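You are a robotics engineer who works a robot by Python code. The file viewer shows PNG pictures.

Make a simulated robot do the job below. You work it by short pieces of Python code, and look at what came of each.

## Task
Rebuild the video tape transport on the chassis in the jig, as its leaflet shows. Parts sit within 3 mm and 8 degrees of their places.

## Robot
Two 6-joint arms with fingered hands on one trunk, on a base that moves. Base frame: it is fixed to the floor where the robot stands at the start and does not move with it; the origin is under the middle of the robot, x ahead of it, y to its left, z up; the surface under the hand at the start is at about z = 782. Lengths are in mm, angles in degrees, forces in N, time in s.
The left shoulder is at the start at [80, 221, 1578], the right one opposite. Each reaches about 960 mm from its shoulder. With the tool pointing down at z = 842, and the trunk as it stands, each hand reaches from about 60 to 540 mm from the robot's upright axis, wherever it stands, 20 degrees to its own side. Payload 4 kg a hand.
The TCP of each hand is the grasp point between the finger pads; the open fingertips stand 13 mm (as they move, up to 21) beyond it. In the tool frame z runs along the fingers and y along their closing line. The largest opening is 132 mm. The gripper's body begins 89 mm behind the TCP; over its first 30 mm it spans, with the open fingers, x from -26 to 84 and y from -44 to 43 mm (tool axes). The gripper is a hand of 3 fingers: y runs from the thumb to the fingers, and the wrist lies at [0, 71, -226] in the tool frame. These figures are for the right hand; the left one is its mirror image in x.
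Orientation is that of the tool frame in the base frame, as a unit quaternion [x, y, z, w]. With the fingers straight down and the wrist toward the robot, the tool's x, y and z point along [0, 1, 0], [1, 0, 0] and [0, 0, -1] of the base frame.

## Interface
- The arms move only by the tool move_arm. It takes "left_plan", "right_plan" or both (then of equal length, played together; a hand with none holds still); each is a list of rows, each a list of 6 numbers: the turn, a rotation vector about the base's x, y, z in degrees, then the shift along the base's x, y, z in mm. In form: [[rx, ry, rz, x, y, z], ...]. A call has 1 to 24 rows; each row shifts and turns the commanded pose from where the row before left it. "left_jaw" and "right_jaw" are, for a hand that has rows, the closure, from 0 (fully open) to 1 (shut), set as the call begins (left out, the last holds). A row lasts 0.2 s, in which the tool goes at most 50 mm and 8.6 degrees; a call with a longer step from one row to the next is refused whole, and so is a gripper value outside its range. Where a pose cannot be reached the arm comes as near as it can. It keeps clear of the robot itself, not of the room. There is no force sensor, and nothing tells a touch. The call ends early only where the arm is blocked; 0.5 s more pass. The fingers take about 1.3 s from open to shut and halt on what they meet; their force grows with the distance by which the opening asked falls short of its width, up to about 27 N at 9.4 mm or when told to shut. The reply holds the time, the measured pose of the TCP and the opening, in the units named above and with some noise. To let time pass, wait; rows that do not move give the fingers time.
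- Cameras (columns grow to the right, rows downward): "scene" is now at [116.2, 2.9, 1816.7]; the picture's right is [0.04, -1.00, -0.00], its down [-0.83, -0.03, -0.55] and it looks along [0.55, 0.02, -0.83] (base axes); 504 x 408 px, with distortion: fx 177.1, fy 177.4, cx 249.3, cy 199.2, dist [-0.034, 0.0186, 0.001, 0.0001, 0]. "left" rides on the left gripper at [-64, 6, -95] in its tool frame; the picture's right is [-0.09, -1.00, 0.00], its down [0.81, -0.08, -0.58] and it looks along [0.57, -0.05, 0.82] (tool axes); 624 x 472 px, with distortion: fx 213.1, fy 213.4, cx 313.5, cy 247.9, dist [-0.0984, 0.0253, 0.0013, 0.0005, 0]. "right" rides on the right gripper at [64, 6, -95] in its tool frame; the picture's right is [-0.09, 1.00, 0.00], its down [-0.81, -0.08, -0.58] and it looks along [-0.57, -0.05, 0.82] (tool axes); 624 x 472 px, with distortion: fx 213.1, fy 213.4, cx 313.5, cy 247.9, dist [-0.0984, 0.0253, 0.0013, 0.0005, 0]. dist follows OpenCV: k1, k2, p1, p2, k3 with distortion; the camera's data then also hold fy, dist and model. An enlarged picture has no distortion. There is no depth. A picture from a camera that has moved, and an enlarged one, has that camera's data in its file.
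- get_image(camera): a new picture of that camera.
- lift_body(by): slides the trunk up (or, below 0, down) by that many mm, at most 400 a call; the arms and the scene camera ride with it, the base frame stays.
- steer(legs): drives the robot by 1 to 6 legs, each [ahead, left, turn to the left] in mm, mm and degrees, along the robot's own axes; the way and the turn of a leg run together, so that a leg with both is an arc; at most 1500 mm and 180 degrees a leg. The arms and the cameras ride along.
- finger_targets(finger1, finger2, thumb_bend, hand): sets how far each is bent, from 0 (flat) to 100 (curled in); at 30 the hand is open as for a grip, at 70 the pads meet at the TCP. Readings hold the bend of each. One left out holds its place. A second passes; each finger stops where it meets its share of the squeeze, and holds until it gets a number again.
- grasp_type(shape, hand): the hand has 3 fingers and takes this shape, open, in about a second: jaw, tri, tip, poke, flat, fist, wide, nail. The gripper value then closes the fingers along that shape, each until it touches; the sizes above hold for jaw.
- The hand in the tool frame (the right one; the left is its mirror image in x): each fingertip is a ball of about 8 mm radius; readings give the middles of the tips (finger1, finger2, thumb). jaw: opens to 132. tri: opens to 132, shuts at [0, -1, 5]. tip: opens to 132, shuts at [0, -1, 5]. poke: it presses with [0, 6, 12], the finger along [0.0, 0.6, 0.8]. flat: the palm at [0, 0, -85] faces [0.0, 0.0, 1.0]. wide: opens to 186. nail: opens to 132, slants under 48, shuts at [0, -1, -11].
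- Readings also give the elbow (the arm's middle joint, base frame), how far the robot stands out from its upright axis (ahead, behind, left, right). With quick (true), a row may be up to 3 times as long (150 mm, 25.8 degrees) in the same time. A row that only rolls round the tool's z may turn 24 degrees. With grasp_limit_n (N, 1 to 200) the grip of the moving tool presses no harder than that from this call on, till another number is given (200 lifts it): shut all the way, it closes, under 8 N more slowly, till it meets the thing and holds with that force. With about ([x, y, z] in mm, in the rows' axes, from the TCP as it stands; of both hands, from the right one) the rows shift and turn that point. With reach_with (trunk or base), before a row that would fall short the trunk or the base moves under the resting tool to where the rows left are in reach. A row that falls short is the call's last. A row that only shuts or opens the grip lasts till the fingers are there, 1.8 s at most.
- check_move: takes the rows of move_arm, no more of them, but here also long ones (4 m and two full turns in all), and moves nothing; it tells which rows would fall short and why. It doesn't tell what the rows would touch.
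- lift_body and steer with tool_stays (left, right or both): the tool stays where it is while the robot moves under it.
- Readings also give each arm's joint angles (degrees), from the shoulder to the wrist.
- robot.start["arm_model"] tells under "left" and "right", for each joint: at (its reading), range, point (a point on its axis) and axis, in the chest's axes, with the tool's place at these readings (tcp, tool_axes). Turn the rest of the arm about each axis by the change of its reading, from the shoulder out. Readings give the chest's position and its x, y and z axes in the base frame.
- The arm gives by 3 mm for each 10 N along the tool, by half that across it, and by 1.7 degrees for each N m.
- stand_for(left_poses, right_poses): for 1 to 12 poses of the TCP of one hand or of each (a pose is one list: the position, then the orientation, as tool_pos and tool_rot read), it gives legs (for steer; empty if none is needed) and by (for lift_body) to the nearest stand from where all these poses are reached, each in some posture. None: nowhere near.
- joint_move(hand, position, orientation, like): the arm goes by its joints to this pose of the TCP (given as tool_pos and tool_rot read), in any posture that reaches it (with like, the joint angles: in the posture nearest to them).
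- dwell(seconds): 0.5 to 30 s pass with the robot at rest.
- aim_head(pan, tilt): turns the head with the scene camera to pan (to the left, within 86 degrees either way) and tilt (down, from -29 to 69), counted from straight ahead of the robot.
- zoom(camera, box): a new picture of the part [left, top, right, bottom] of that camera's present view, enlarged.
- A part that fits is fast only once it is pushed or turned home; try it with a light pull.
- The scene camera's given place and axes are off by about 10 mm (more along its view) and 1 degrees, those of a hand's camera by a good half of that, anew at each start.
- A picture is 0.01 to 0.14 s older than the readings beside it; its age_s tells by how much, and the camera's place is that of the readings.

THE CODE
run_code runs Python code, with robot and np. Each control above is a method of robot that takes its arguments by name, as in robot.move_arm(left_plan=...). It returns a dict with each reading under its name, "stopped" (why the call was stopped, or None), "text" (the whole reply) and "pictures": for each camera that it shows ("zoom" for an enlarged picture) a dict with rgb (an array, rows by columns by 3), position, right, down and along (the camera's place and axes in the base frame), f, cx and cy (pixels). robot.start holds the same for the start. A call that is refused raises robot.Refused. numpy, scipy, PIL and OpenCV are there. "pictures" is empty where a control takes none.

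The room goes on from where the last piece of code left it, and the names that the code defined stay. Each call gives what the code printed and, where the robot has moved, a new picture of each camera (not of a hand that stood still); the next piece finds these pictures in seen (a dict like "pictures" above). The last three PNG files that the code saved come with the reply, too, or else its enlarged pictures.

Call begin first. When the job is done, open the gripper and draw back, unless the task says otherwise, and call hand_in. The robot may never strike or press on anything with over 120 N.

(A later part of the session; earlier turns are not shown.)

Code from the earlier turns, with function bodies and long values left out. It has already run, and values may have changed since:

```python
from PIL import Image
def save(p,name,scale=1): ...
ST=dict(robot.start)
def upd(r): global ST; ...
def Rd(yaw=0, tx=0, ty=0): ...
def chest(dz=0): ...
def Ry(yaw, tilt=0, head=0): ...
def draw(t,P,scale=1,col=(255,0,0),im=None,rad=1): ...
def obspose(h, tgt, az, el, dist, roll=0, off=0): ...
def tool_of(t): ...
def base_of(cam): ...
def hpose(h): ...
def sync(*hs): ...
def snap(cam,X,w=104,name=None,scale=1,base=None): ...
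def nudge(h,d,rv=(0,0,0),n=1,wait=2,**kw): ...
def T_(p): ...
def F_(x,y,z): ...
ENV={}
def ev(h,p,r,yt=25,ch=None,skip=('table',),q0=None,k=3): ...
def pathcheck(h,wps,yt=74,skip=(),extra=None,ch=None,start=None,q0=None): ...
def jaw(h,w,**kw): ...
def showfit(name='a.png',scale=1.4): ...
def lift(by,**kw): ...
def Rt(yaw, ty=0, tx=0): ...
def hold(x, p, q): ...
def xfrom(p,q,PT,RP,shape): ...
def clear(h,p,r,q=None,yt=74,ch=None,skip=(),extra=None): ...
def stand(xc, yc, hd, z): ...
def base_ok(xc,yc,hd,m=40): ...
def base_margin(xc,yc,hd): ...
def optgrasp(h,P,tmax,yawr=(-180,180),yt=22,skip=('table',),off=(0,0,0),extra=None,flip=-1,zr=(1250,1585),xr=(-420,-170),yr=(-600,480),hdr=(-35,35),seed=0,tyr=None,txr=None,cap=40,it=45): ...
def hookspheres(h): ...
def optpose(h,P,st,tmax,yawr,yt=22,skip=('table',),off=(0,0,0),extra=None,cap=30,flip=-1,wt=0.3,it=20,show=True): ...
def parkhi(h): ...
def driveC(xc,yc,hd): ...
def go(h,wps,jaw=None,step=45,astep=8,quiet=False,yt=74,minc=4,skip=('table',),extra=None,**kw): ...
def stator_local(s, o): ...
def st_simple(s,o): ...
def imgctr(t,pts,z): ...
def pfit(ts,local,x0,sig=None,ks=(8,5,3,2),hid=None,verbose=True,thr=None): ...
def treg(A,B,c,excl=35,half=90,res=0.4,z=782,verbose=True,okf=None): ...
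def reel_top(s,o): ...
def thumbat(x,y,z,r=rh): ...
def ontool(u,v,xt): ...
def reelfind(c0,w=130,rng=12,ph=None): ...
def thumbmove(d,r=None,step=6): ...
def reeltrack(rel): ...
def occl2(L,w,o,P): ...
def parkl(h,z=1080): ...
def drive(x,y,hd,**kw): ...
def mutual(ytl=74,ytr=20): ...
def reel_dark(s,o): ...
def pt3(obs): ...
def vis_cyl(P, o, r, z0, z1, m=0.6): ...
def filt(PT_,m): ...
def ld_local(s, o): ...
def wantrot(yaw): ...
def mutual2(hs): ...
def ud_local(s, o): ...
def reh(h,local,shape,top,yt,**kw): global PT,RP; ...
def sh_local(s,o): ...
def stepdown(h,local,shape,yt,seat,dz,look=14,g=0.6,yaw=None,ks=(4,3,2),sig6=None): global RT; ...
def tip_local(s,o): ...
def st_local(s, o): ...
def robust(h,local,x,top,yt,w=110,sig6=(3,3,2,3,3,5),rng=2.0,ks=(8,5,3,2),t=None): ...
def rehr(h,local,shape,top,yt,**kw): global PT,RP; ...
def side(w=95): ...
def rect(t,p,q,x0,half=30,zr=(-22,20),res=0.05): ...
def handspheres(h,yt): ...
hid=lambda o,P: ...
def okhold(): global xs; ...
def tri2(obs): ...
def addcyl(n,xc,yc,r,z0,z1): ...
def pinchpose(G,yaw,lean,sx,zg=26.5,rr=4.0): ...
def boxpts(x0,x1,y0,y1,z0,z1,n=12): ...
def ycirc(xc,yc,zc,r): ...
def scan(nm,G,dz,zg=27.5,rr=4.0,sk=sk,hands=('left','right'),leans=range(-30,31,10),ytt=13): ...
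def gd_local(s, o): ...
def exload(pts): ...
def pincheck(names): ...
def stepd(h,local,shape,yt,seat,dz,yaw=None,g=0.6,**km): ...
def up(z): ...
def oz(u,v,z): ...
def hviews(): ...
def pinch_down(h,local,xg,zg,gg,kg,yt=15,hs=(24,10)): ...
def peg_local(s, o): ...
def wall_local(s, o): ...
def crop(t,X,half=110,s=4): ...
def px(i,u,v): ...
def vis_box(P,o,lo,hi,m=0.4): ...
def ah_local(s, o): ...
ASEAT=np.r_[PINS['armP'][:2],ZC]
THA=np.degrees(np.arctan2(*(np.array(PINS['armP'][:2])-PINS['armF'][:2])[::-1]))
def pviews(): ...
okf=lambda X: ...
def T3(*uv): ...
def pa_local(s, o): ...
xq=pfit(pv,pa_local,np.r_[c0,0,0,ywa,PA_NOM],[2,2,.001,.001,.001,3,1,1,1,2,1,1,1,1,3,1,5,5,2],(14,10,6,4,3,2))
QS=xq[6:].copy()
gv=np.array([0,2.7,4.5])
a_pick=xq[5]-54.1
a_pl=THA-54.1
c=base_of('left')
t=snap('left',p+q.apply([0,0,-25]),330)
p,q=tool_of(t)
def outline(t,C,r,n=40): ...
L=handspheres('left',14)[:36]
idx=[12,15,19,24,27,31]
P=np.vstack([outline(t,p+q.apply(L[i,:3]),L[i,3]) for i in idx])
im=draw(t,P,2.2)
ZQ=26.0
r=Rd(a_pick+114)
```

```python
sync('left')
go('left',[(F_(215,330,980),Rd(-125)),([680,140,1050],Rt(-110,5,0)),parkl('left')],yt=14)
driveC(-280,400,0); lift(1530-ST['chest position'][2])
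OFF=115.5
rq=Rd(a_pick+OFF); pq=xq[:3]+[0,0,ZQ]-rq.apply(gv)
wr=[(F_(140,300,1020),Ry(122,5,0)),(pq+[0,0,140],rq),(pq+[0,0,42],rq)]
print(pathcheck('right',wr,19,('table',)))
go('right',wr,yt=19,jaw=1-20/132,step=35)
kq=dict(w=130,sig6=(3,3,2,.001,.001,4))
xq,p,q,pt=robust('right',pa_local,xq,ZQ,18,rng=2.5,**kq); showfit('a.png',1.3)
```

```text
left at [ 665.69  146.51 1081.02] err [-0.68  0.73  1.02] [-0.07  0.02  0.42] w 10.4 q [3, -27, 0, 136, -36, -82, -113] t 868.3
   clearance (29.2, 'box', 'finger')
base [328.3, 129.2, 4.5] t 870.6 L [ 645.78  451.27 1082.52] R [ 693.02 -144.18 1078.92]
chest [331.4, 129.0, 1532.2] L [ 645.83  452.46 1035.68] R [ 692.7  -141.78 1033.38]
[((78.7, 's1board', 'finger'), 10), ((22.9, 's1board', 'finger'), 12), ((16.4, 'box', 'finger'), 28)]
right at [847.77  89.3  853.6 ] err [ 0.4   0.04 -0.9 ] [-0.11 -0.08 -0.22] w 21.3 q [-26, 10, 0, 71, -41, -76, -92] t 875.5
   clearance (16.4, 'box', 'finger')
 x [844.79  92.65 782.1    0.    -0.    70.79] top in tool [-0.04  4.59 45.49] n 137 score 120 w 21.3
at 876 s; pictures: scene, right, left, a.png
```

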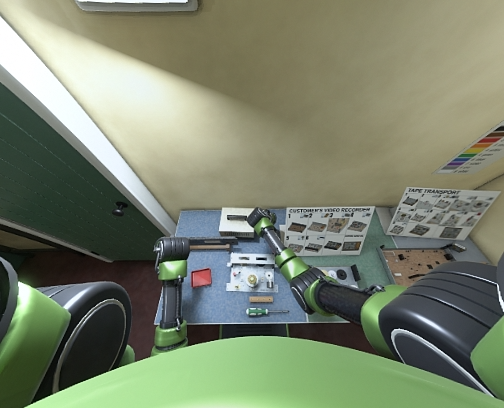

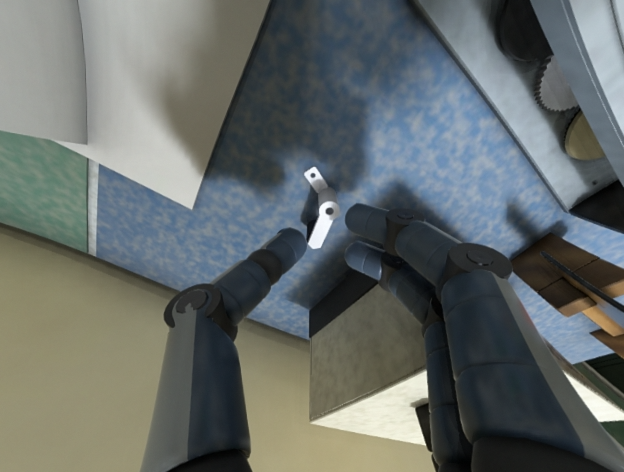

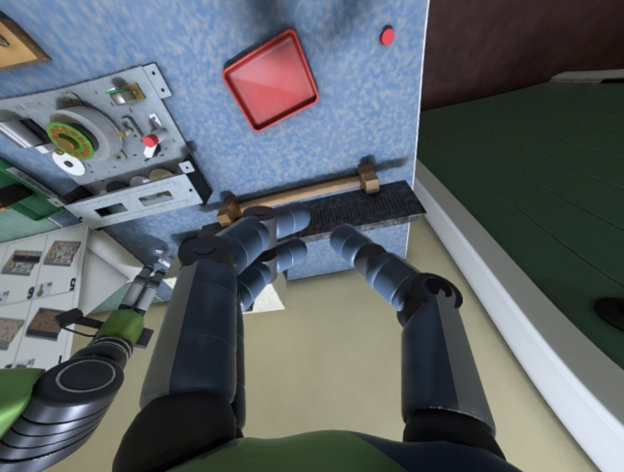

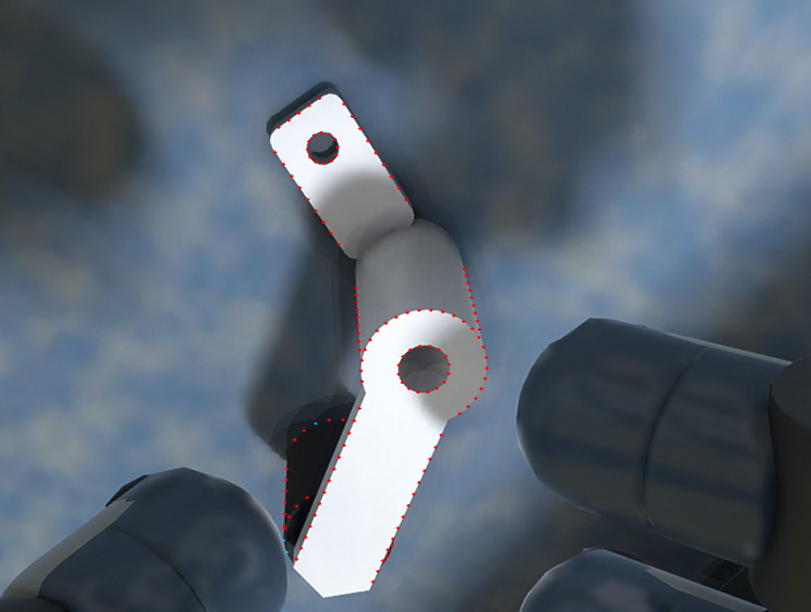

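```python
import inspect
xq=pinch_down('right',pa_local,xq,ZQ,gv,kq,yt=18)
t=snap('right',xq[:3]+[0,0,18],130); p,q=tool_of(t)
save(t,'a.png') if False else None
```

```text
x [844.76  92.64 782.15   0.    -0.    70.8 ] top in tool [-0.01  4.6  45.44] n 137 score 120 w 21.3
d [ -1.21   1.34 -16.94]
 x [845.12  92.65 782.59   0.    -0.    70.85] top in tool [ 0.97  2.68 28.15] n 124 score 110 w 21.3
d [ -0.72  -0.74 -13.65]
 x [845.59  93.09 782.69   0.    -0.    70.94] top in tool [-0.21  1.9  14.7 ] n 129 score 110 w 21.3
d [  0.7   -0.49 -10.2 ]
 x [845.36  92.14 781.65   0.    -0.    70.9 ] top in tool [0.66 2.69 4.42] n 132 score 110 w 21.3
d [-0.29 -0.27  0.05]
 x [845.47  93.78 782.27   0.    -0.    70.85] top in tool [-0.89  2.47  4.64] n 128 score 107 w 21.3
d [ 0.49  0.26 -0.09]
 x [845.07  91.51 783.32   0.    -0.    70.85] top in tool [0.09 2.7  5.08] n 133 score 111 w 21.3
at 879 s; pictures: scene, right, 3261_zoom.png, 3264_zoom.png, 3266_zoom.png
```

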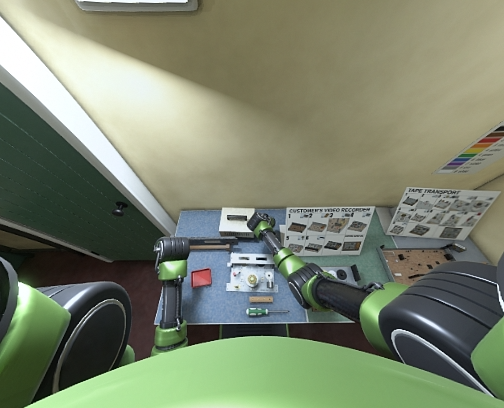

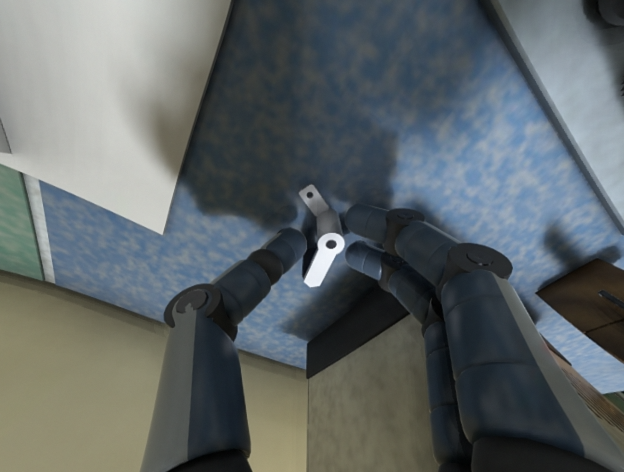

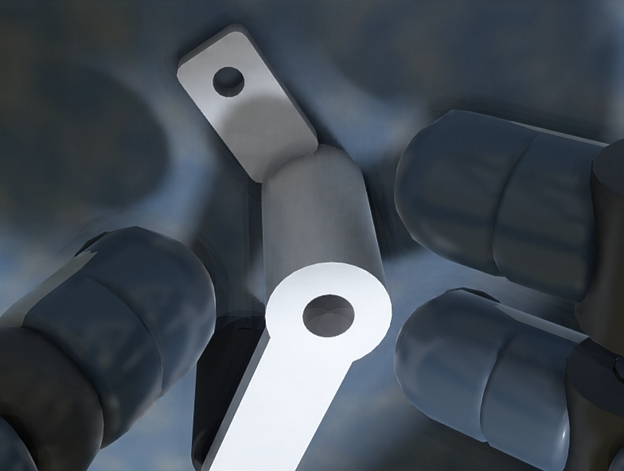

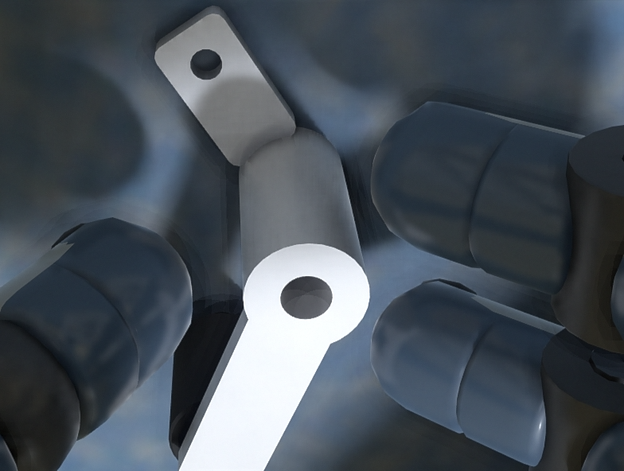

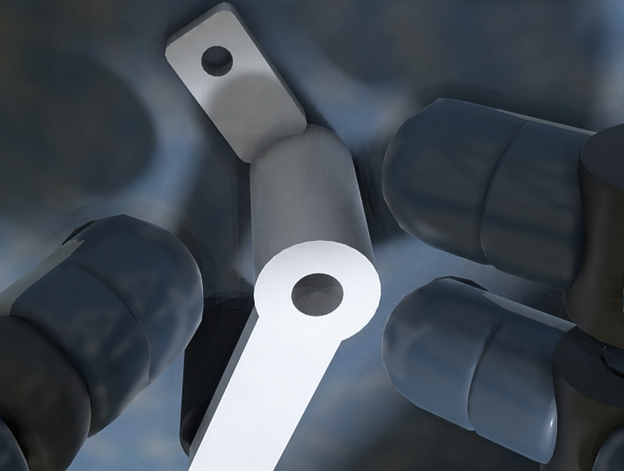

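```python
jaw('right',12,grasp_limit_n=7)
xq,p,q,pt=robust('right',pa_local,xq,ZQ,13,**kq)
jaw('right',2.5,grasp_limit_n=7)
xq,p,q,pt=robust('right',pa_local,xq,ZQ,11,w=130,sig6=(3,3,2,3,3,4))
PT,RP=hold(xq,p,q); print(PT,RP.as_rotvec(degrees=True)); showfit('a.png')
```

```text
ask 12 w 11.4 [[12.2, 12.6, 3.7], [-11.4, 10.0, 5.1], [-0.2, -11.5, 3.1]]
 x [844.36  91.85 783.39   0.    -0.    68.18] top in tool [0.38 3.42 4.9 ] n 115 score 94 w 11.4
ask 2.5 w 5.1 [[12.3, 6.7, 5.2], [-12.2, 6.7, 5.3], [-0.2, -11.5, 3.1]]
 x [846.35  89.58 784.6   -2.89  -0.7   64.34] top in tool [-0.24  1.59  3.72] n 94 score 72 w 5.1
[ 0.4   0.46 29.69] [ -34.57 -174.73   -3.4 ]
at 882 s; pictures: scene, right, a.png
```

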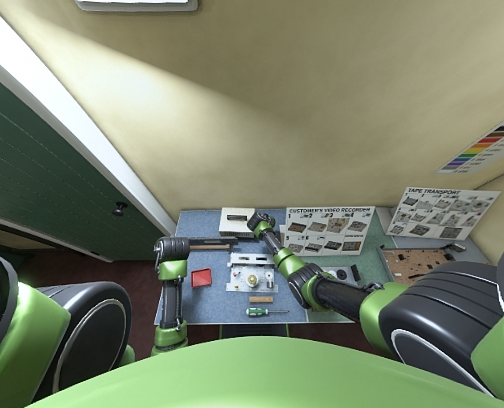

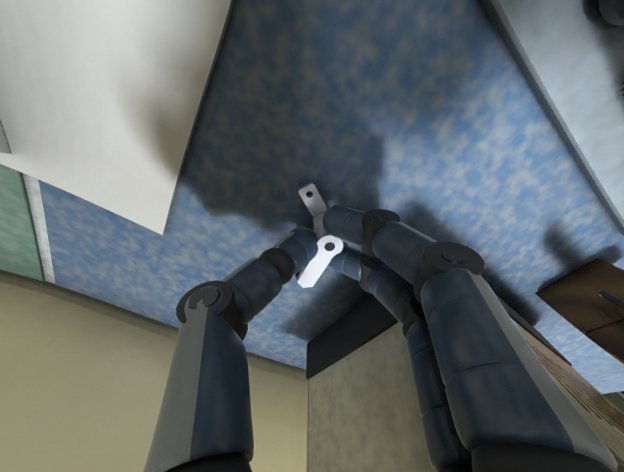

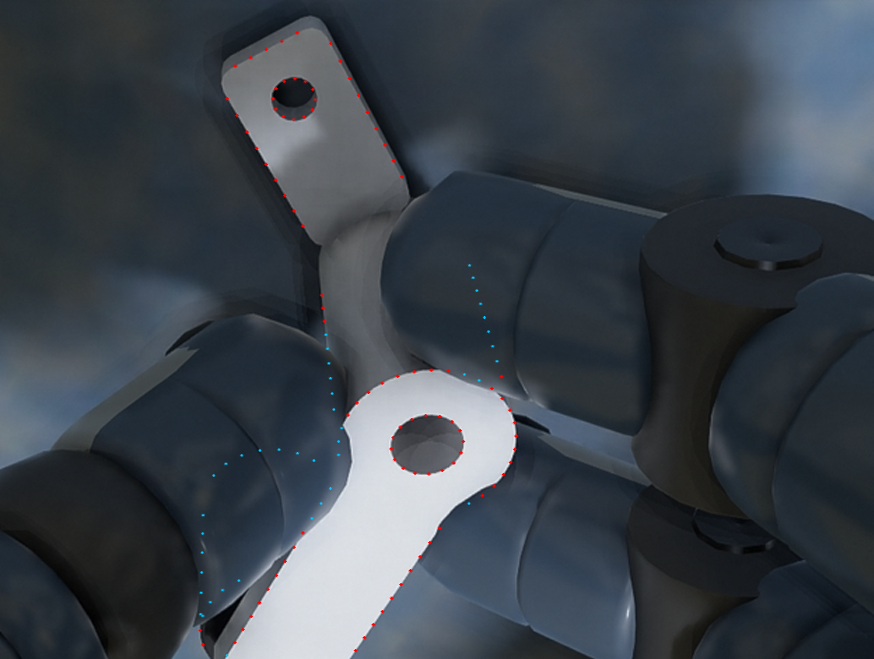

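```python
nudge('right',np.array([0,0,6.]),n=3)
x=rehr('right',pa_local,QS,ZQ,11,w=130); print(PT,RP.as_rotvec(degrees=True))
rows=[[0,0,0,0,0,8],[0,0,0,0,0,-8]]*3+[[0]*6]*2
upd(robot.move_arm(right_plan=rows))
x=rehr('right',pa_local,QS,ZQ,11,w=130); print(PT,RP.as_rotvec(degrees=True),ST['right_fingertips'])
upd(robot.dwell(seconds=2))
x=rehr('right',pa_local,QS,ZQ,11,w=130); print(PT,RP.as_rotvec(degrees=True),ST['right_fingertips']); showfit('a.png')
```

```text
x [846.42  91.04 789.8   -2.76  -0.42  64.02] top in tool [-0.29  1.24  3.88] n 92 score 69 w 4.4
[ 0.34  0.27 29.85] [ -34.13 -174.91   -2.85]
 x [848.27  90.   789.82  -2.44  -0.96  63.67] top in tool [-0.2   1.32  3.84] n 93 score 66 w 4.3
[ 0.18  0.23 29.81] [ -33.64 -175.49   -3.43] [[12.0, 7.1, 4.9], [-12.2, 6.7, 5.3], [-0.7, -11.9, 3.2]]
 x [847.84  90.33 790.02   0.38  -0.66  63.9 ] top in tool [0.47 0.83 3.48] n 89 score 59 w 3.3
[ 0.08  0.79 29.47] [ 34.07 175.92   0.39] [[12.0, 7.1, 4.9], [-12.2, 6.7, 5.3], [0.2, -13.7, 4.5]]
at 887 s; pictures: scene, right, a.png
```

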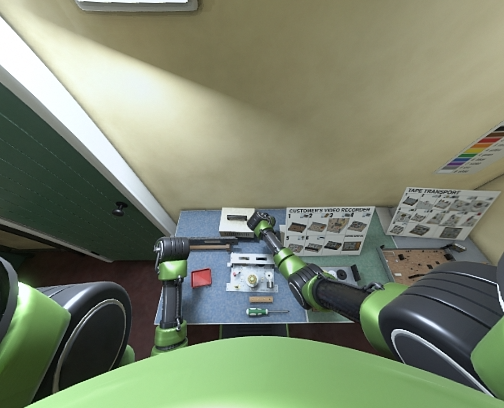

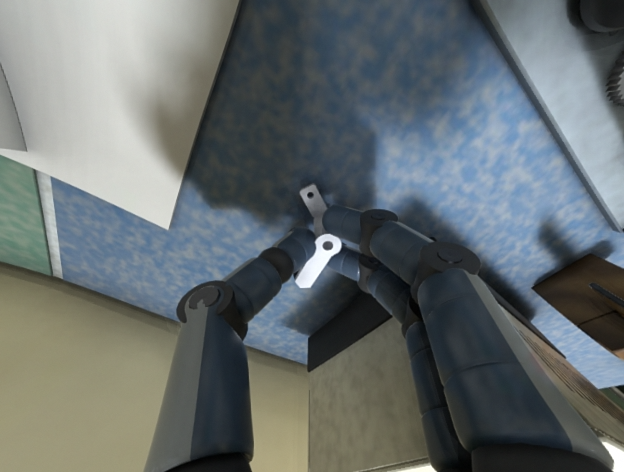

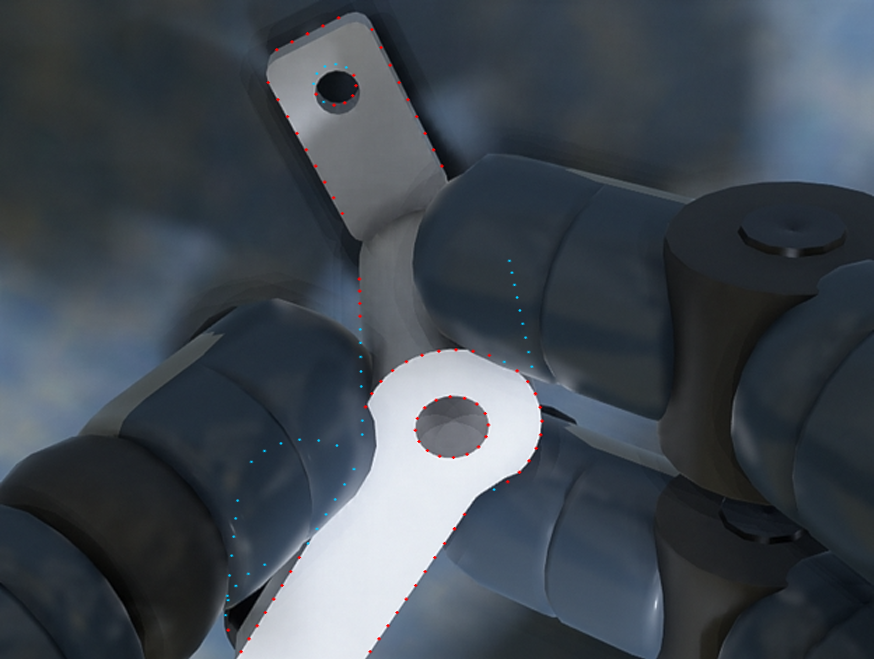

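```python
for i in range(3):
    upd(robot.dwell(seconds=1.5))
    p,q=hpose('right'); x0=xfrom(p,q,PT,RP,QS); x0[3]=-2.5
    x,p,q,pt=robust('right',pa_local,x0,ZQ,11,w=130,rng=1.0); PT,RP=hold(x,p,q)
    print(PT,RP.as_rotvec(degrees=True),ST['right_fingertips'],ST['right_gripper_width'])
showfit('a.png')
```

```text
x [847.83  90.33 790.06   0.42  -0.66  63.89] top in tool [0.49 0.83 3.44] n 90 score 57 w 3.3
[ 0.09  0.8  29.43] [ 34.05 175.89   0.36] [[12.0, 7.1, 4.9], [-12.2, 6.7, 5.3], [0.2, -13.7, 4.5]] 3.3
 x [847.08  89.36 790.59  -1.48   1.03  63.52] top in tool [0.54 0.74 2.92] n 73 score 49 w 3.9
[ 1.3   0.58 28.91] [ -33.33 -175.16   -0.04] [[12.2, 6.5, 4.3], [-12.2, 6.7, 5.3], [0.2, -13.7, 4.5]] 3.9
 x [847.28  90.74 789.61   0.18   1.61  63.36] top in tool [-0.23  0.9   3.89] n 95 score 74 w 4.0
[ 0.21  1.48 29.88] [ -33.26 -176.15    2.25] [[12.2, 6.5, 4.3], [-12.2, 6.7, 5.3], [0.2, -13.7, 4.5]] 4.0
at 892 s; pictures: scene, a.png
```

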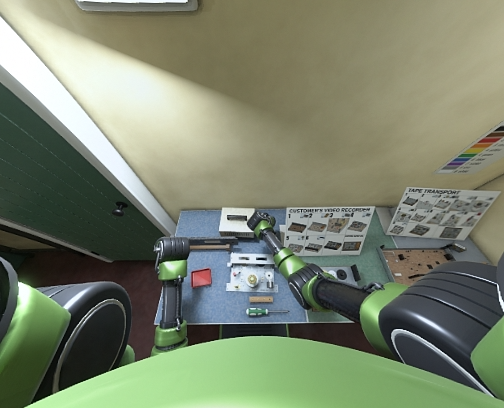

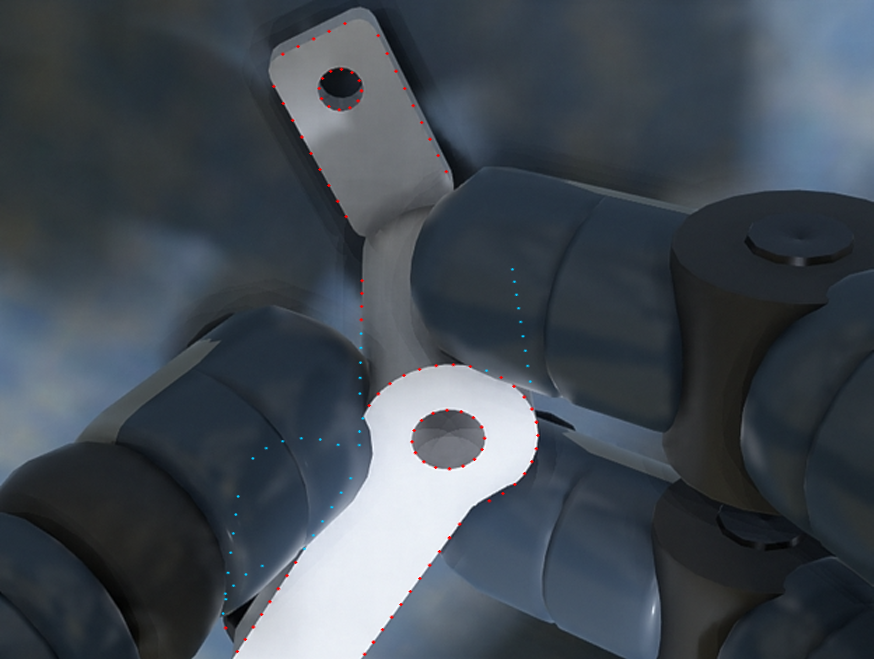

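```python
for i in range(5):
    upd(robot.dwell(seconds=3))
    x=rehr('right',pa_local,QS,ZQ,11,w=130,rng=1.0)
    print(PT,RP.as_rotvec(degrees=True),ST['right_fingertips'],ST['right_gripper_width'])
showfit('a.png')
```

```text
x [847.96  90.68 789.45  -0.62  -0.5   62.98] top in tool [-0.22  1.3   4.05] n 95 score 72 w 4.0
[-0.24  0.97 30.04] [ -32.79 -176.9    -1.13] [[12.2, 6.7, 5.0], [-12.2, 6.7, 5.3], [0.2, -13.7, 4.5]] 4.0
 x [847.97  90.67 789.45  -0.63  -0.51  62.95] top in tool [-0.22  1.3   4.04] n 93 score 72 w 4.0
[-0.25  0.96 30.04] [ -32.75 -176.91   -1.16] [[12.2, 6.7, 5.0], [-12.2, 6.7, 5.3], [0.2, -13.7, 4.5]] 4.0
 x [847.96  90.68 789.45  -0.61  -0.51  62.96] top in tool [-0.21  1.3   4.05] n 94 score 71 w 4.0
[-0.24  0.97 30.05] [ -32.76 -176.92   -1.14] [[12.2, 6.7, 5.0], [-12.2, 6.7, 5.3], [0.2, -13.7, 4.5]] 4.0
 x [848.02  90.72 789.47  -0.48  -0.58  62.83] top in tool [-0.21  1.27  4.03] n 95 score 72 w 4.0
[-0.31  0.96 30.03] [ 32.55 176.94   1.1 ] [[12.2, 6.7, 5.0], [-12.2, 6.7, 5.3], [0.2, -13.7, 4.5]] 4.0
 x [848.    90.72 789.49  -0.45  -0.56  62.84] top in tool [-0.21  1.27  4.01] n 93 score 69 w 4.0
[-0.31  0.98 30.01] [ 32.57 176.93   1.05] [[12.2, 6.7, 5.0], [-12.2, 6.7, 5.3], [0.2, -13.7, 4.5]] 4.0
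at 907 s; pictures: scene, a.png
```

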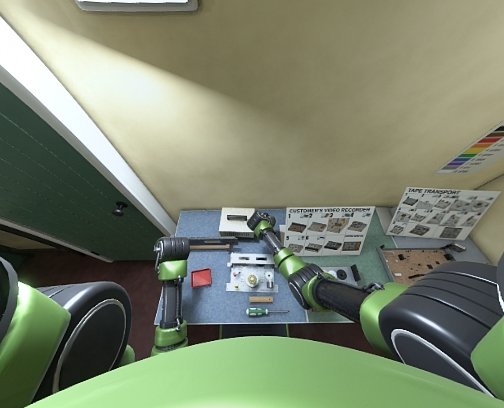

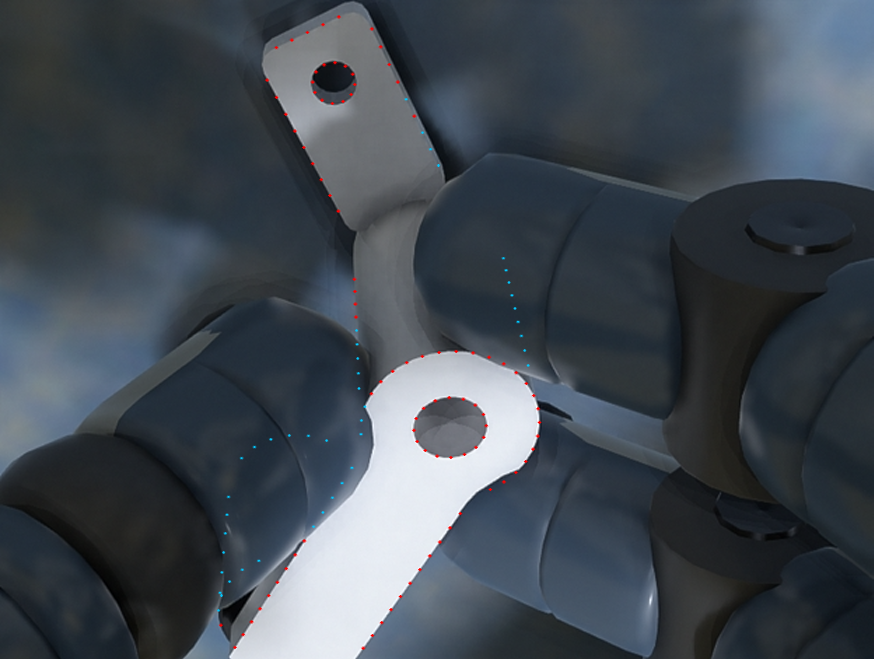

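```python
print(list(ENV.keys()))
print(hpose('right')[0],hpose('right')[1].as_euler('xyz',degrees=True),hpose('left')[0],hpose('left')[1].as_euler('xyz',degrees=True))
print({k:v for k,v in ST.items() if k not in('pictures','text')})
```

```text
['s1base', 's1board', 's1strut', 's2base', 's2board', 's2strut', 'table', 'wall', 'wallR', 'jig', 'wL', 'wR', 'cam', 'vcr', 'vcrpost', 'vcrfront', 'capstan', 'armP', 'gtray', 'cube', 'box', 'handle', 'panel', 'rackR', 'rackL', 'other', 'rtray', 'doorframe', 'pinch', 'block', 'driver', 'gears', 'hubG', 'hubL', 'hubR', 'cap', 'pingLB', 'pingLF', 'pingRB', 'pingRF', 'pindrumB', 'pindrumF', 'pinarmF', 'pinheadL', 'pinheadR', 'capbase', 'ears', 'drum0', 'drum1', 'drum2', 'drum3', 'drum4', 'drum5', 'stat0', 'stat1', 'stat2', 'stat3', 'stat4', 'stat5', 'sthub0', 'sthub1', 'sthub2', 'sthub3', 'sthub4', 'sthub5', 'motor0', 'motor1', 'motor2', 'motor3', 'motor4', 'motor5', 'mbase', 'gR', 'gRroll', 'pboard', 'gL', 'gLroll', 'ahbase', 'ahblock', 'pegL', 'pegR']
[848.44  89.85 819.5 ] [-179.93   -0.1  -138.02] [ 646.9   454.9  1034.67] [-176.82   -9.3   -15.49]
{'stopped': None, 'time_s': 906.9, 'left_tool_pos': [645.8, 454.4, 1035.9], 'left_tool_rot': [0.987, -0.132, 0.084, -0.017], 'left_gripper_width': 10.4, 'left_shape': 'jaw', 'left_bend': [66.0, 66.0, 67.0], 'left_fingertips': [[-12.1, 13.9, 6.8], [12.1, 14.9, 5.7], [-0.1, -14.3, 4.6]], 'left_joint angles': [3.2, -27.5, 0.0, 135.8, -36.0, -82.2, -113.2], 'left_elbow': [255.4, 338.1, 1182.6], 'right_tool_pos': [848.7, 89.2, 818.8], 'right_tool_rot': [-0.358, 0.934, -0.001, 0.0], 'right_gripper_width': 4.0, 'right_shape': 'jaw', 'right_bend': [70.0, 70.0, 67.0], 'right_fingertips': [[12.2, 6.7, 5.0], [-12.2, 6.7, 5.3], [0.2, -13.7, 4.5]], 'right_joint angles': [-26.6, 11.9, 0.0, 62.5, -41.9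, -71.3, -87.8], 'right_elbow': [528.4, -25.6, 1172.7], 'trunk travel left (down, up)': [-783.0, 57.0], 'robot x, y, heading': [328.3, 129.6, 4.5], 'stands out': [556.0, 290.0, 358.0, 316.0], 'chest position': [332.9, 130.3, 1532.7], 'chest axes': [[0.9967, 0.0807, -0.0013], [-0.0807, 0.9967, -0.0005], [0.0013, 0.0006, 1.0]], 'head pan, tilt': [0.0, 56.0], 'arm_model': {'left': {'at': [0.0, 36.63, 0.0, 56.74, 0.0, -104.56, -0.01], 'range': [[-107.0, 107.0], [-66.0, 124.0], [0.0, 0.0], [2.0, 147.0], [-164.0, 164.0], [-115.0, 115.0], [-172.0, 172.0]], 'point': [[73.6, 220.9, 104.0], [74.0, 220.9, 0.4], [141.4, 220.9, -89.6], [329.2, 220.9, -276.9], [440.8, 220.9, -307.9], [672.9, 220.9, -293.4], [659.6, 220.9, -362.1]], 'axis': [[-0.0038, 0.0, 1.0], [-0.0001, -1.0, 0.0], [0.0, 0.0, 0.0], [-0.0001, -1.0, 0.0], [-0.998, 0.0, -0.0625], [0.0, -1.0, 0.0], [0.1905, 0.0, 0.9817]], 'slides': [False, False, False, False, False, False, False], 'tcp': [720.5, 220.9, -525.0], 'tool_axes': [[0.0001, 1.0, 0.0], [0.8745, -0.0001, 0.4851], [0.4851, -0.0001, -0.8745]]}, 'right': {'at': [1.56, 49.94, 0.0, 26.23, -1.11, -116.03, -1.68], 'range': [[-107.0, 107.0], [-66.0, 124.0], [0.0, 0.0], [2.0, 147.0], [-164.0, 164.0], [-115.0, 115.0], [-172.0, 172.0]], 'point': [[73.6, -220.7, 104.0], [74.0, -220.8, 0.4], [160.3, -223.1, -71.6], [386.1, -229.2, -210.6], [483.5, -231.9, -273.3], [709.5, -238.1, -328.0], [664.8, -238.1, -381.9]], 'axis': [[0.0038, 0.0, -1.0], [-0.0272, -0.9996, -0.0001], [0.0, 0.0, 0.0], [-0.0272, -0.9996, -0.0001], [0.9716, -0.0265, -0.2352], [-0.0227, -0.9996, 0.0188], [-0.6381, 0.0, -0.7699]], 'slides': [False, False, False, False, False, False, False], 'tcp': [640.1, -238.1, -554.0], 'tool_axes': [[0.0, 1.0, 0.0], [1.0, 0.0, 0.0061], [0.0061, 0.0, -1.0]]}}, "right joints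 allow a turn about the tool's z of": [280.0, -60.0], "left joints allow a turn about the tool's z of": [40.0, -40.0], 'left hand out of reach, approached as far as the arm can': 'row 5 (row 5: joint 3 at its end (1 is at the shoulder); short by 20.0 mm and 3.0 degrees)', 'right hand out of reach, approached as far as the arm can': "row 5 (row 5: the arm would meet the robot's body; short by 20.0 mm and 0.0 degrees)"}
at 907 s; pictures: none, as the robot has not moved
```

```python
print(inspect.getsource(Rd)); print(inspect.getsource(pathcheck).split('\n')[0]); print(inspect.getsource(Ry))
ENV.pop('pinch',None)
aa=np.radians(-54.1)
LOADQ=exload([[0,0,7,7],[0,0,22,7],[-20,0,2,5],[-10,0,2,5],[27.5*np.cos(aa),27.5*np.sin(aa),12,7],[27.5*np.cos(aa),27.5*np.sin(aa),24,7],[14*np.cos(aa),14*np.sin(aa),28,5]])
RT=wantrot(THA); print(RT.as_euler('xyz',degrees=True))
for st_ in [(-440,420,0),(-440,350,0),(-440,300,0),(-450,380,-10),(-440,450,0)]:
  ch=stand(*st_,1578); print(st_,base_margin(*st_))
  for dz in (0,4,8,45):
    pp=ASEAT+[0,0,dz]-RT.apply(PT)
    print('  ',dz,ev('right',pp,RT,11,ch,('table','armP','pinarmF'),k=3), [c[:2] for c in clear('right',pp,RT,None,14,ch,('table','armP','pinarmF'))[:2]])
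p,q=hpose('right')
for w in [(p+[0,0,60],q),(p+[0,0,120],q)]: print(pathcheck('right',[w],11,('table',),LOADQ))
```

```text
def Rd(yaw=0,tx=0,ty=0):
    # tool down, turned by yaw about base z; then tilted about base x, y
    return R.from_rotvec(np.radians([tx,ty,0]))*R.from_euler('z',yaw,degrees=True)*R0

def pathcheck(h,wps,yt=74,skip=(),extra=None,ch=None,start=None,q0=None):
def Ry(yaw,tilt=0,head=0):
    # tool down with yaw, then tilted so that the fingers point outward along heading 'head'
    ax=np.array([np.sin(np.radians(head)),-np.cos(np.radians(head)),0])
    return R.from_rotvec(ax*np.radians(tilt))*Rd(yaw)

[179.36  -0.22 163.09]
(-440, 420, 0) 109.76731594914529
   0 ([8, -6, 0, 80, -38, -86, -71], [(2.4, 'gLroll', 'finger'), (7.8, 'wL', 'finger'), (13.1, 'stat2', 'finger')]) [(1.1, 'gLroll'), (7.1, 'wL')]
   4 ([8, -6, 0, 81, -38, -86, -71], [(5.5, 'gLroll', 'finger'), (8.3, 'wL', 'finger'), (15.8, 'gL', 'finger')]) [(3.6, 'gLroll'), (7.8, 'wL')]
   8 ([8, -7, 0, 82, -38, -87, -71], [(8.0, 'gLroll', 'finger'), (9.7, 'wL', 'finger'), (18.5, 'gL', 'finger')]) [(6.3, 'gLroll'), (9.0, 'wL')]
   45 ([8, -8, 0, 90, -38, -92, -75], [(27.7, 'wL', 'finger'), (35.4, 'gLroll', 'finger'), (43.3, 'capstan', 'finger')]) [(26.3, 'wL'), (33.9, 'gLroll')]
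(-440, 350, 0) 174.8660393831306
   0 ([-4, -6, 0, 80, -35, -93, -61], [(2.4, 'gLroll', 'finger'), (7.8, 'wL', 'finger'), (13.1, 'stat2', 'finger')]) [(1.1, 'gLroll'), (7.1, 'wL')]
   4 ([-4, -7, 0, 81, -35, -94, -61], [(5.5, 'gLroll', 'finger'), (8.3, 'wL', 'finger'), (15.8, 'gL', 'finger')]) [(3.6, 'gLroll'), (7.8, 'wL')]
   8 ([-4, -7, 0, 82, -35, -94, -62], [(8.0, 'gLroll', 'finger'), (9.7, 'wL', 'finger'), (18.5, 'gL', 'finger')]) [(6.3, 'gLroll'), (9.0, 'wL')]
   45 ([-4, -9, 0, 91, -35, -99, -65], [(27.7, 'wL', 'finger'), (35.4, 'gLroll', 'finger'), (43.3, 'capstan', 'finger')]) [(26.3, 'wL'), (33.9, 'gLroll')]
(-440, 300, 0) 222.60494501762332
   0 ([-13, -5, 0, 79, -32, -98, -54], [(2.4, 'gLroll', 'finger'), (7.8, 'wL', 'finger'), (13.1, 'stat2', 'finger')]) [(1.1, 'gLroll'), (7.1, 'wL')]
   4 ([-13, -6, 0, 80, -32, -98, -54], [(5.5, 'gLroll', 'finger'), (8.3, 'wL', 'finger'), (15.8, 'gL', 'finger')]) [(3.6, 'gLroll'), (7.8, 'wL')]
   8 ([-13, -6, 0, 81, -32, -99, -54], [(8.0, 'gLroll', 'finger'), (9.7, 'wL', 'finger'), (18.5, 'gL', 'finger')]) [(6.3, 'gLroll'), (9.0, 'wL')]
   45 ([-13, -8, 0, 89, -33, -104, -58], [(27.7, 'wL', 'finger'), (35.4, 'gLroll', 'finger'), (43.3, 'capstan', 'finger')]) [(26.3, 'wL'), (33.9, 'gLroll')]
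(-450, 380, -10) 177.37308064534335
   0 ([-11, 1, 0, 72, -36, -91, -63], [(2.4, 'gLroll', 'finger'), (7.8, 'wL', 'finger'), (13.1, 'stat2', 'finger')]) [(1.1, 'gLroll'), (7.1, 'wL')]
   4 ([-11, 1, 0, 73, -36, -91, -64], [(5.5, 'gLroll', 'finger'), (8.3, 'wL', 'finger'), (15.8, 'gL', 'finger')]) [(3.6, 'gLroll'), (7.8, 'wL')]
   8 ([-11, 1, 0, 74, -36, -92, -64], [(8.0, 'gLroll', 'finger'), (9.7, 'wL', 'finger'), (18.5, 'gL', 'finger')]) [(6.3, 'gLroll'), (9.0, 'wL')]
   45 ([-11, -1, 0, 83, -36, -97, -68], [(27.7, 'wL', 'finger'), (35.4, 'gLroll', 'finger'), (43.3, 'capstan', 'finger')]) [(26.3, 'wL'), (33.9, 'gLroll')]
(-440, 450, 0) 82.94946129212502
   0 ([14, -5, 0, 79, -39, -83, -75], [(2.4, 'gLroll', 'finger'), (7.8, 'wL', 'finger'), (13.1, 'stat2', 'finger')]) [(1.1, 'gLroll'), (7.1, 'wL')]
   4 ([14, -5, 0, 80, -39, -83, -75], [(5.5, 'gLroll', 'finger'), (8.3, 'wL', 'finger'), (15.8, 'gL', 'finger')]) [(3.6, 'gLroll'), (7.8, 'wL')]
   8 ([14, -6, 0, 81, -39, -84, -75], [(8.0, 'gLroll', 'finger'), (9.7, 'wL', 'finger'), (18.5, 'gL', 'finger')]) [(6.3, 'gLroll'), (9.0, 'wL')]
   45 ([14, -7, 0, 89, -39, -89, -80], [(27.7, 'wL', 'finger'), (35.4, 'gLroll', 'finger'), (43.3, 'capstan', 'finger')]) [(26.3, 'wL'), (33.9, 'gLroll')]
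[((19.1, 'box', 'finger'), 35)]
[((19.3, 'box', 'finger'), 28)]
at 907 s; pictures: none, as the robot has not moved
```

```python
def envC(n):
    c,Rm,hs=ENV[n]; cs=np.array([c+Rm@(hs*np.array([i,j,k])) for i in(-1,1) for j in(-1,1) for k in(-1,1)])
    cc=np.array([np.r_[T_(a)[:2],a[2]] for a in cs]); return np.round(cc.min(0)),np.round(cc.max(0))
for n in ['s1base','s1board','s1strut','s2base','s2board','s2strut','wall','jig','wL','wR','cam','vcr','vcrpost','vcrfront','gtray','cube','box','handle','panel','rackR','rackL','other','rtray','block','driver','cap','doorframe']:
    print(n,*envC(n))
print(T_(hpose('right')[0]),T_(hpose('left')[0]))
```

```text
s1base [ 107. -188.  782.] [299. 234. 785.]
s1board [ 106. -188.  780.] [ 264.  234. 1053.]
s1strut [215.  19. 782.] [ 299.   27. 1002.]
s2base [ 184. -819.  782.] [ 412. -382.  785.]
s2board [ 182. -816.  780.] [ 376. -382. 1053.]
s2strut [ 309. -613.  782.] [ 394. -597. 1002.]
wall [  410. -1500.     0.] [ 500.  980. 2500.]
jig [-155. -122.  782.] [ 45. 122. 816.]
wL [-32. 105. 816.] [ 40. 113. 860.]
wR [ -32. -113.  816.] [  40. -105.  860.]
cam [ -88. -108.  816.] [-46. -67. 828.]
vcr [ -95. -660.  782.] [ 140. -296.  826.]
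vcrpost [ 130. -308.  782.] [ 143. -296.  848.]
vcrfront [-108. -665.  782.] [ -90. -293.  885.]
gtray [-35. 135. 782.] [ 70. 215. 803.]
cube [  5. 160. 782.] [ 35. 190. 815.]
box [200. 375. 782.] [363. 576. 897.]
handle [278. 418. 894.] [298. 542. 932.]
panel [158. 472. 800.] [178. 837. 912.]
rackR [133. 518. 782.] [197. 545. 846.]
rackL [133. 758. 782.] [197. 786. 846.]
other [-70. 268. 782.] [118. 530. 842.]
rtray [-54. 607. 782.] [ 44. 719. 802.]
block [-125.  290.  782.] [-95. 410. 800.]
driver [-165.  215.  782.] [-135.  430.  812.]
cap [-27. 803. 782.] [-11. 819. 797.]
doorframe [385. 980.   0.] [ 500. 2000. 2500.]
[231.2  318.11 819.5 ] [  55.1   696.1  1034.67]
at 907 s; pictures: none, as the robot has not moved
```

```python
p,q=hpose('right'); sync()
go('right',[(p+[0,0,85],q)],step=12,yt=11,extra=LOADQ)
x=rehr('right',pa_local,QS,ZQ,11,w=130,rng=1.0); print(PT,RP.as_rotvec(degrees=True))
lift(45,tool_stays='right')
x=rehr('right',pa_local,QS,ZQ,11,w=130,rng=1.0); print(PT,RP.as_rotvec(degrees=True))
p,q=hpose('right')
ch=chest()
for w in [[(F_(150,300,905),q)],[(F_(160,300,905),q),(F_(70,270,905),Rd(120))]]:
    print(pathcheck('right',w,11,('table',),LOADQ))
```

```text
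right at [847.15  90.32 905.15] err [-1.29  0.47  0.65] [-0.07  0.   -0.02] w 4.0 q [-27, 8, 0, 82, -40, -83, -98] t 909.0
   clearance (18.8, 'box', 'finger')
 x [846.69  91.16 875.18  -0.48  -0.57  62.72] top in tool [-0.18  1.28  3.96] n 94 score 70 w 4.0
[-0.29  1.   29.96] [ 32.41 176.92   1.04]
chest [332.5, 131.3, 1573.1] L [ 645.7   454.68 1079.93] R [847.37  90.29 905.09]
 x [846.89  91.13 875.11  -0.51  -0.54  62.68] top in tool [-0.19  1.29  3.98] n 95 score 71 w 4.0
[-0.31  1.   29.98] [ 32.34 176.92   1.07]
[((17.9, 's1board', 'finger'), 34)]
[((15.0, 's1board', 'finger'), 34), ((16.2, 's1board', 'finger'), 24)]
at 910 s; pictures: scene, right, left, 3337_zoom.png, 3343_zoom.png
```

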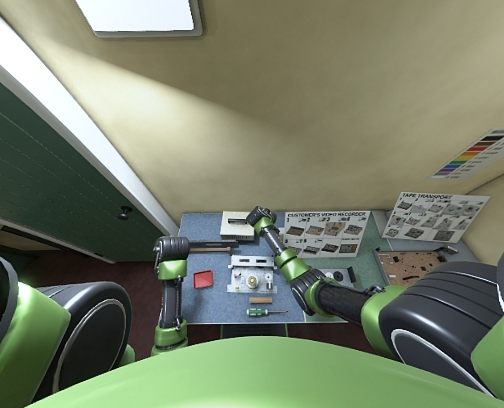

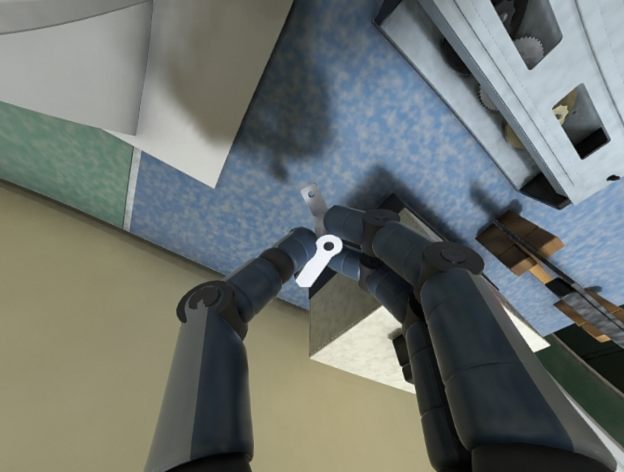

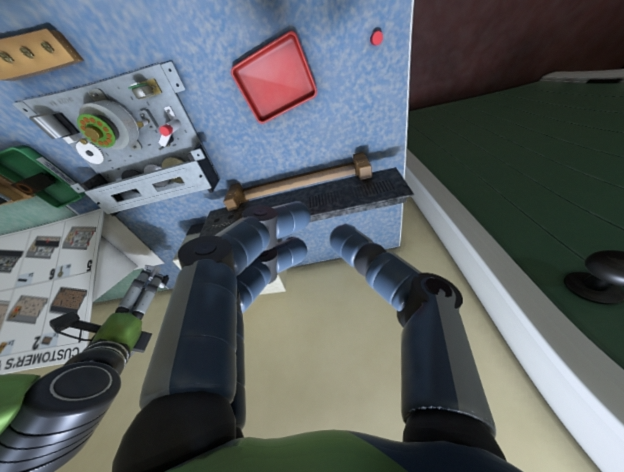

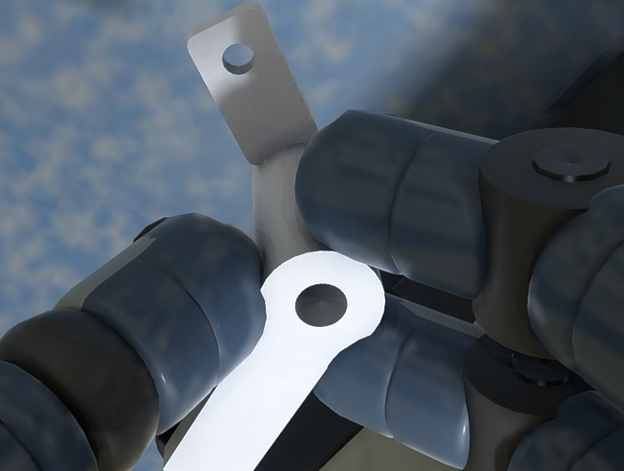

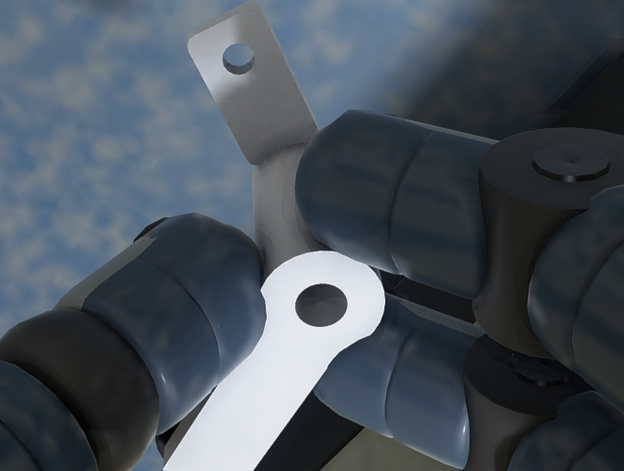

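```python
p,q=hpose('right')
go('right',[(F_(165,330,908),q)],step=15,yt=11,extra=LOADQ)
p,q=hpose('right'); pl,ql=hpose('left')
for s in (0,40,80,120,160):
    d=F_(-s,0,0)-F_(0,0,0); ch=stand(-280-s,400,0,1575)
    print(s,ev('right',p+d,q,11,ch,k=2),ev('left',pl+d,ql,14,ch,k=1),clear('right',p+d,q,None,11,ch,('table',),LOADQ)[:1])
```

```text
right at [779.92  97.2  908.62] err [-1.67  0.01  0.62] [-0.02 -0.05  0.05] w 4.0 q [-33, 1, 0, 84, -40, -84, -90] t 911.9
   clearance (29.9, 'box', 'finger')
0 ([-33, 1, 0, 84, -40, -83, -91], [(44.5, 'box', 'finger'), (44.8, 's1board', 'finger')]) ([2, -28, 0, 136, -37, -83, -112], [(181.9, 'panel', 'finger')]) [(44.5, 'box', 'finger')]
40 ([-33, 1, 0, 84, -40, -83, -91], [(52.6, 'other', 'finger'), (56.7, 's1board', 'finger')]) ([2, -28, 0, 136, -37, -83, -112], [(205.0, 'panel', 'finger')]) [(33.7, 'other', 'load')]
80 ([-33, 1, 0, 84, -40, -83, -91], [(52.6, 'other', 'finger'), (80.9, 's1board', 'finger')]) ([2, -28, 0, 136, -37, -83, -112], [(232.6, 'panel', 'finger')]) [(33.7, 'other', 'load')]
120 ([-33, 1, 0, 84, -40, -83, -91], [(52.6, 'other', 'finger'), (110.4, 's1board', 'finger')]) ([2, -28, 0, 136, -37, -83, -112], [(263.2, 'rtray', 'finger')]) [(33.7, 'other', 'load')]
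160 ([-33, 1, 0, 84, -40, -83, -91], [(52.6, 'other', 'finger'), (123.3, 'block', 'finger')]) ([2, -28, 0, 136, -37, -83, -112], [(269.5, 'rtray', 'finger')]) [(33.7, 'other', 'load')]
at 912 s; pictures: scene, right
```

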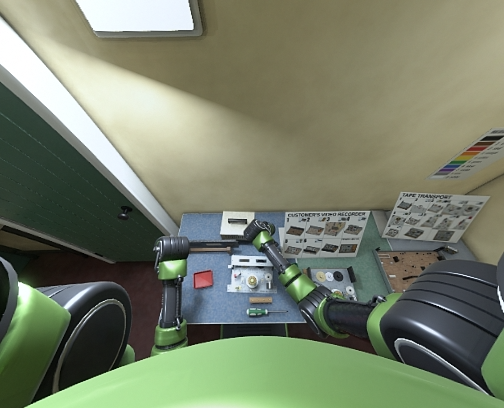

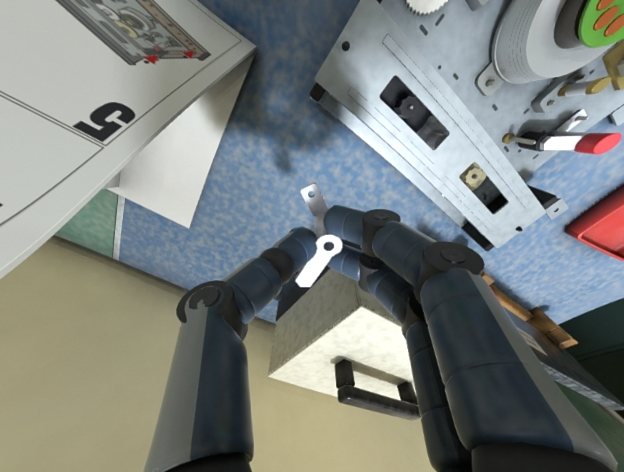

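```python
driveC(-440,400,0); sync()
x=rehr('right',pa_local,QS,ZQ,11,w=130,rng=1.0); print(PT,RP.as_rotvec(degrees=True))
p,q=hpose('right'); print(T_(p),ST['chest position'])
RT=wantrot(THA)
ph=ASEAT+[0,0,62]-RT.apply(PT)
wp=[(F_(-60,200,915),Rd(95)),(ph,RT)]
print(pathcheck('right',wp,11,('table',),LOADQ))
for az in(-50,-60,-70,-80,-90):
  for el in (18,24,30):
    po=obspose('left',ASEAT+[0,0,30],az,el,280,-10); e=ev('left',*po,45,k=1)
    print(az,el,e, None if e is None else round(mutual2([('right',ph,RT,11),('left',*po,45)])))
```

```text
base [175.2, 127.3, 3.9] t 914.2 L [ 495.07  445.91 1079.26] R [625.65  88.27 908.77]
 x [625.09  89.22 878.85  -0.28  -0.45  62.  ] top in tool [-0.15  1.32  3.92] n 95 score 64 w 4.0
[-0.27  1.07 29.92] [ 32.26 176.91   0.9 ]
[  8.82 331.77 908.77] [178.3, 125.2, 1573.8]
[((34.5, 'other', 'load'), 17), ((20.4, 'armP', 'load'), 17)]
-50 18 ([-75, -5, 0, 80, -49, -67, -38], [(62.7, 'other', 'finger')]) 55
-50 24 ([-74, -2, 0, 83, -44, -72, -47], [(72.2, 'other', 'finger')]) 27
-50 30 ([-73, 1, 0, 84, -40, -79, -56], [(83.1, 'other', 'finger')]) -1
-60 18 ([-67, -7, 0, 83, -47, -53, -52], [(43.9, 'other', 'finger')]) 91
-60 24 ([-67, -5, 0, 86, -41, -61, -61], [(57.3, 'other', 'finger')]) 61
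-60 30 ([-67, -1, 0, 87, -38, -69, -69], [(71.6, 'other', 'finger')]) 33
-70 18 ([-58, -8, 0, 84, -38, -40, -71], [(36.8, 'other', 'finger')]) 107
-70 24 ([-59, -5, 0, 86, -34, -50, -78], [(52.6, 'other', 'finger')]) 93
-70 30 ([-60, -2, 0, 87, -33, -59, -84], [(68.5, 'other', 'finger')]) 61
-80 18 ([-49, -5, 0, 81, -20, -31, -98], [(38.2, 'other', 'finger')]) 103
-80 24 ([-51, -4, 0, 85, -22, -42, -99], [(53.9, 'other', 'finger')]) 94
-80 30 ([-54, -1, 0, 86, -24, -51, -101], [(69.9, 'other', 'finger')]) 70
-90 18 ([-42, -1, 0, 77, 4, -29, -131], [(42.5, 'other', 'finger')]) 101
-90 24 ([-45, 0, 0, 81, -6, -37, -124], [(57.7, 'other', 'finger')]) 90
-90 30 ([-48, 2, 0, 83, -12, -46, -121], [(73.6, 'other', 'finger')]) 64
at 914 s; pictures: scene, right, left, 3360_zoom.png
```

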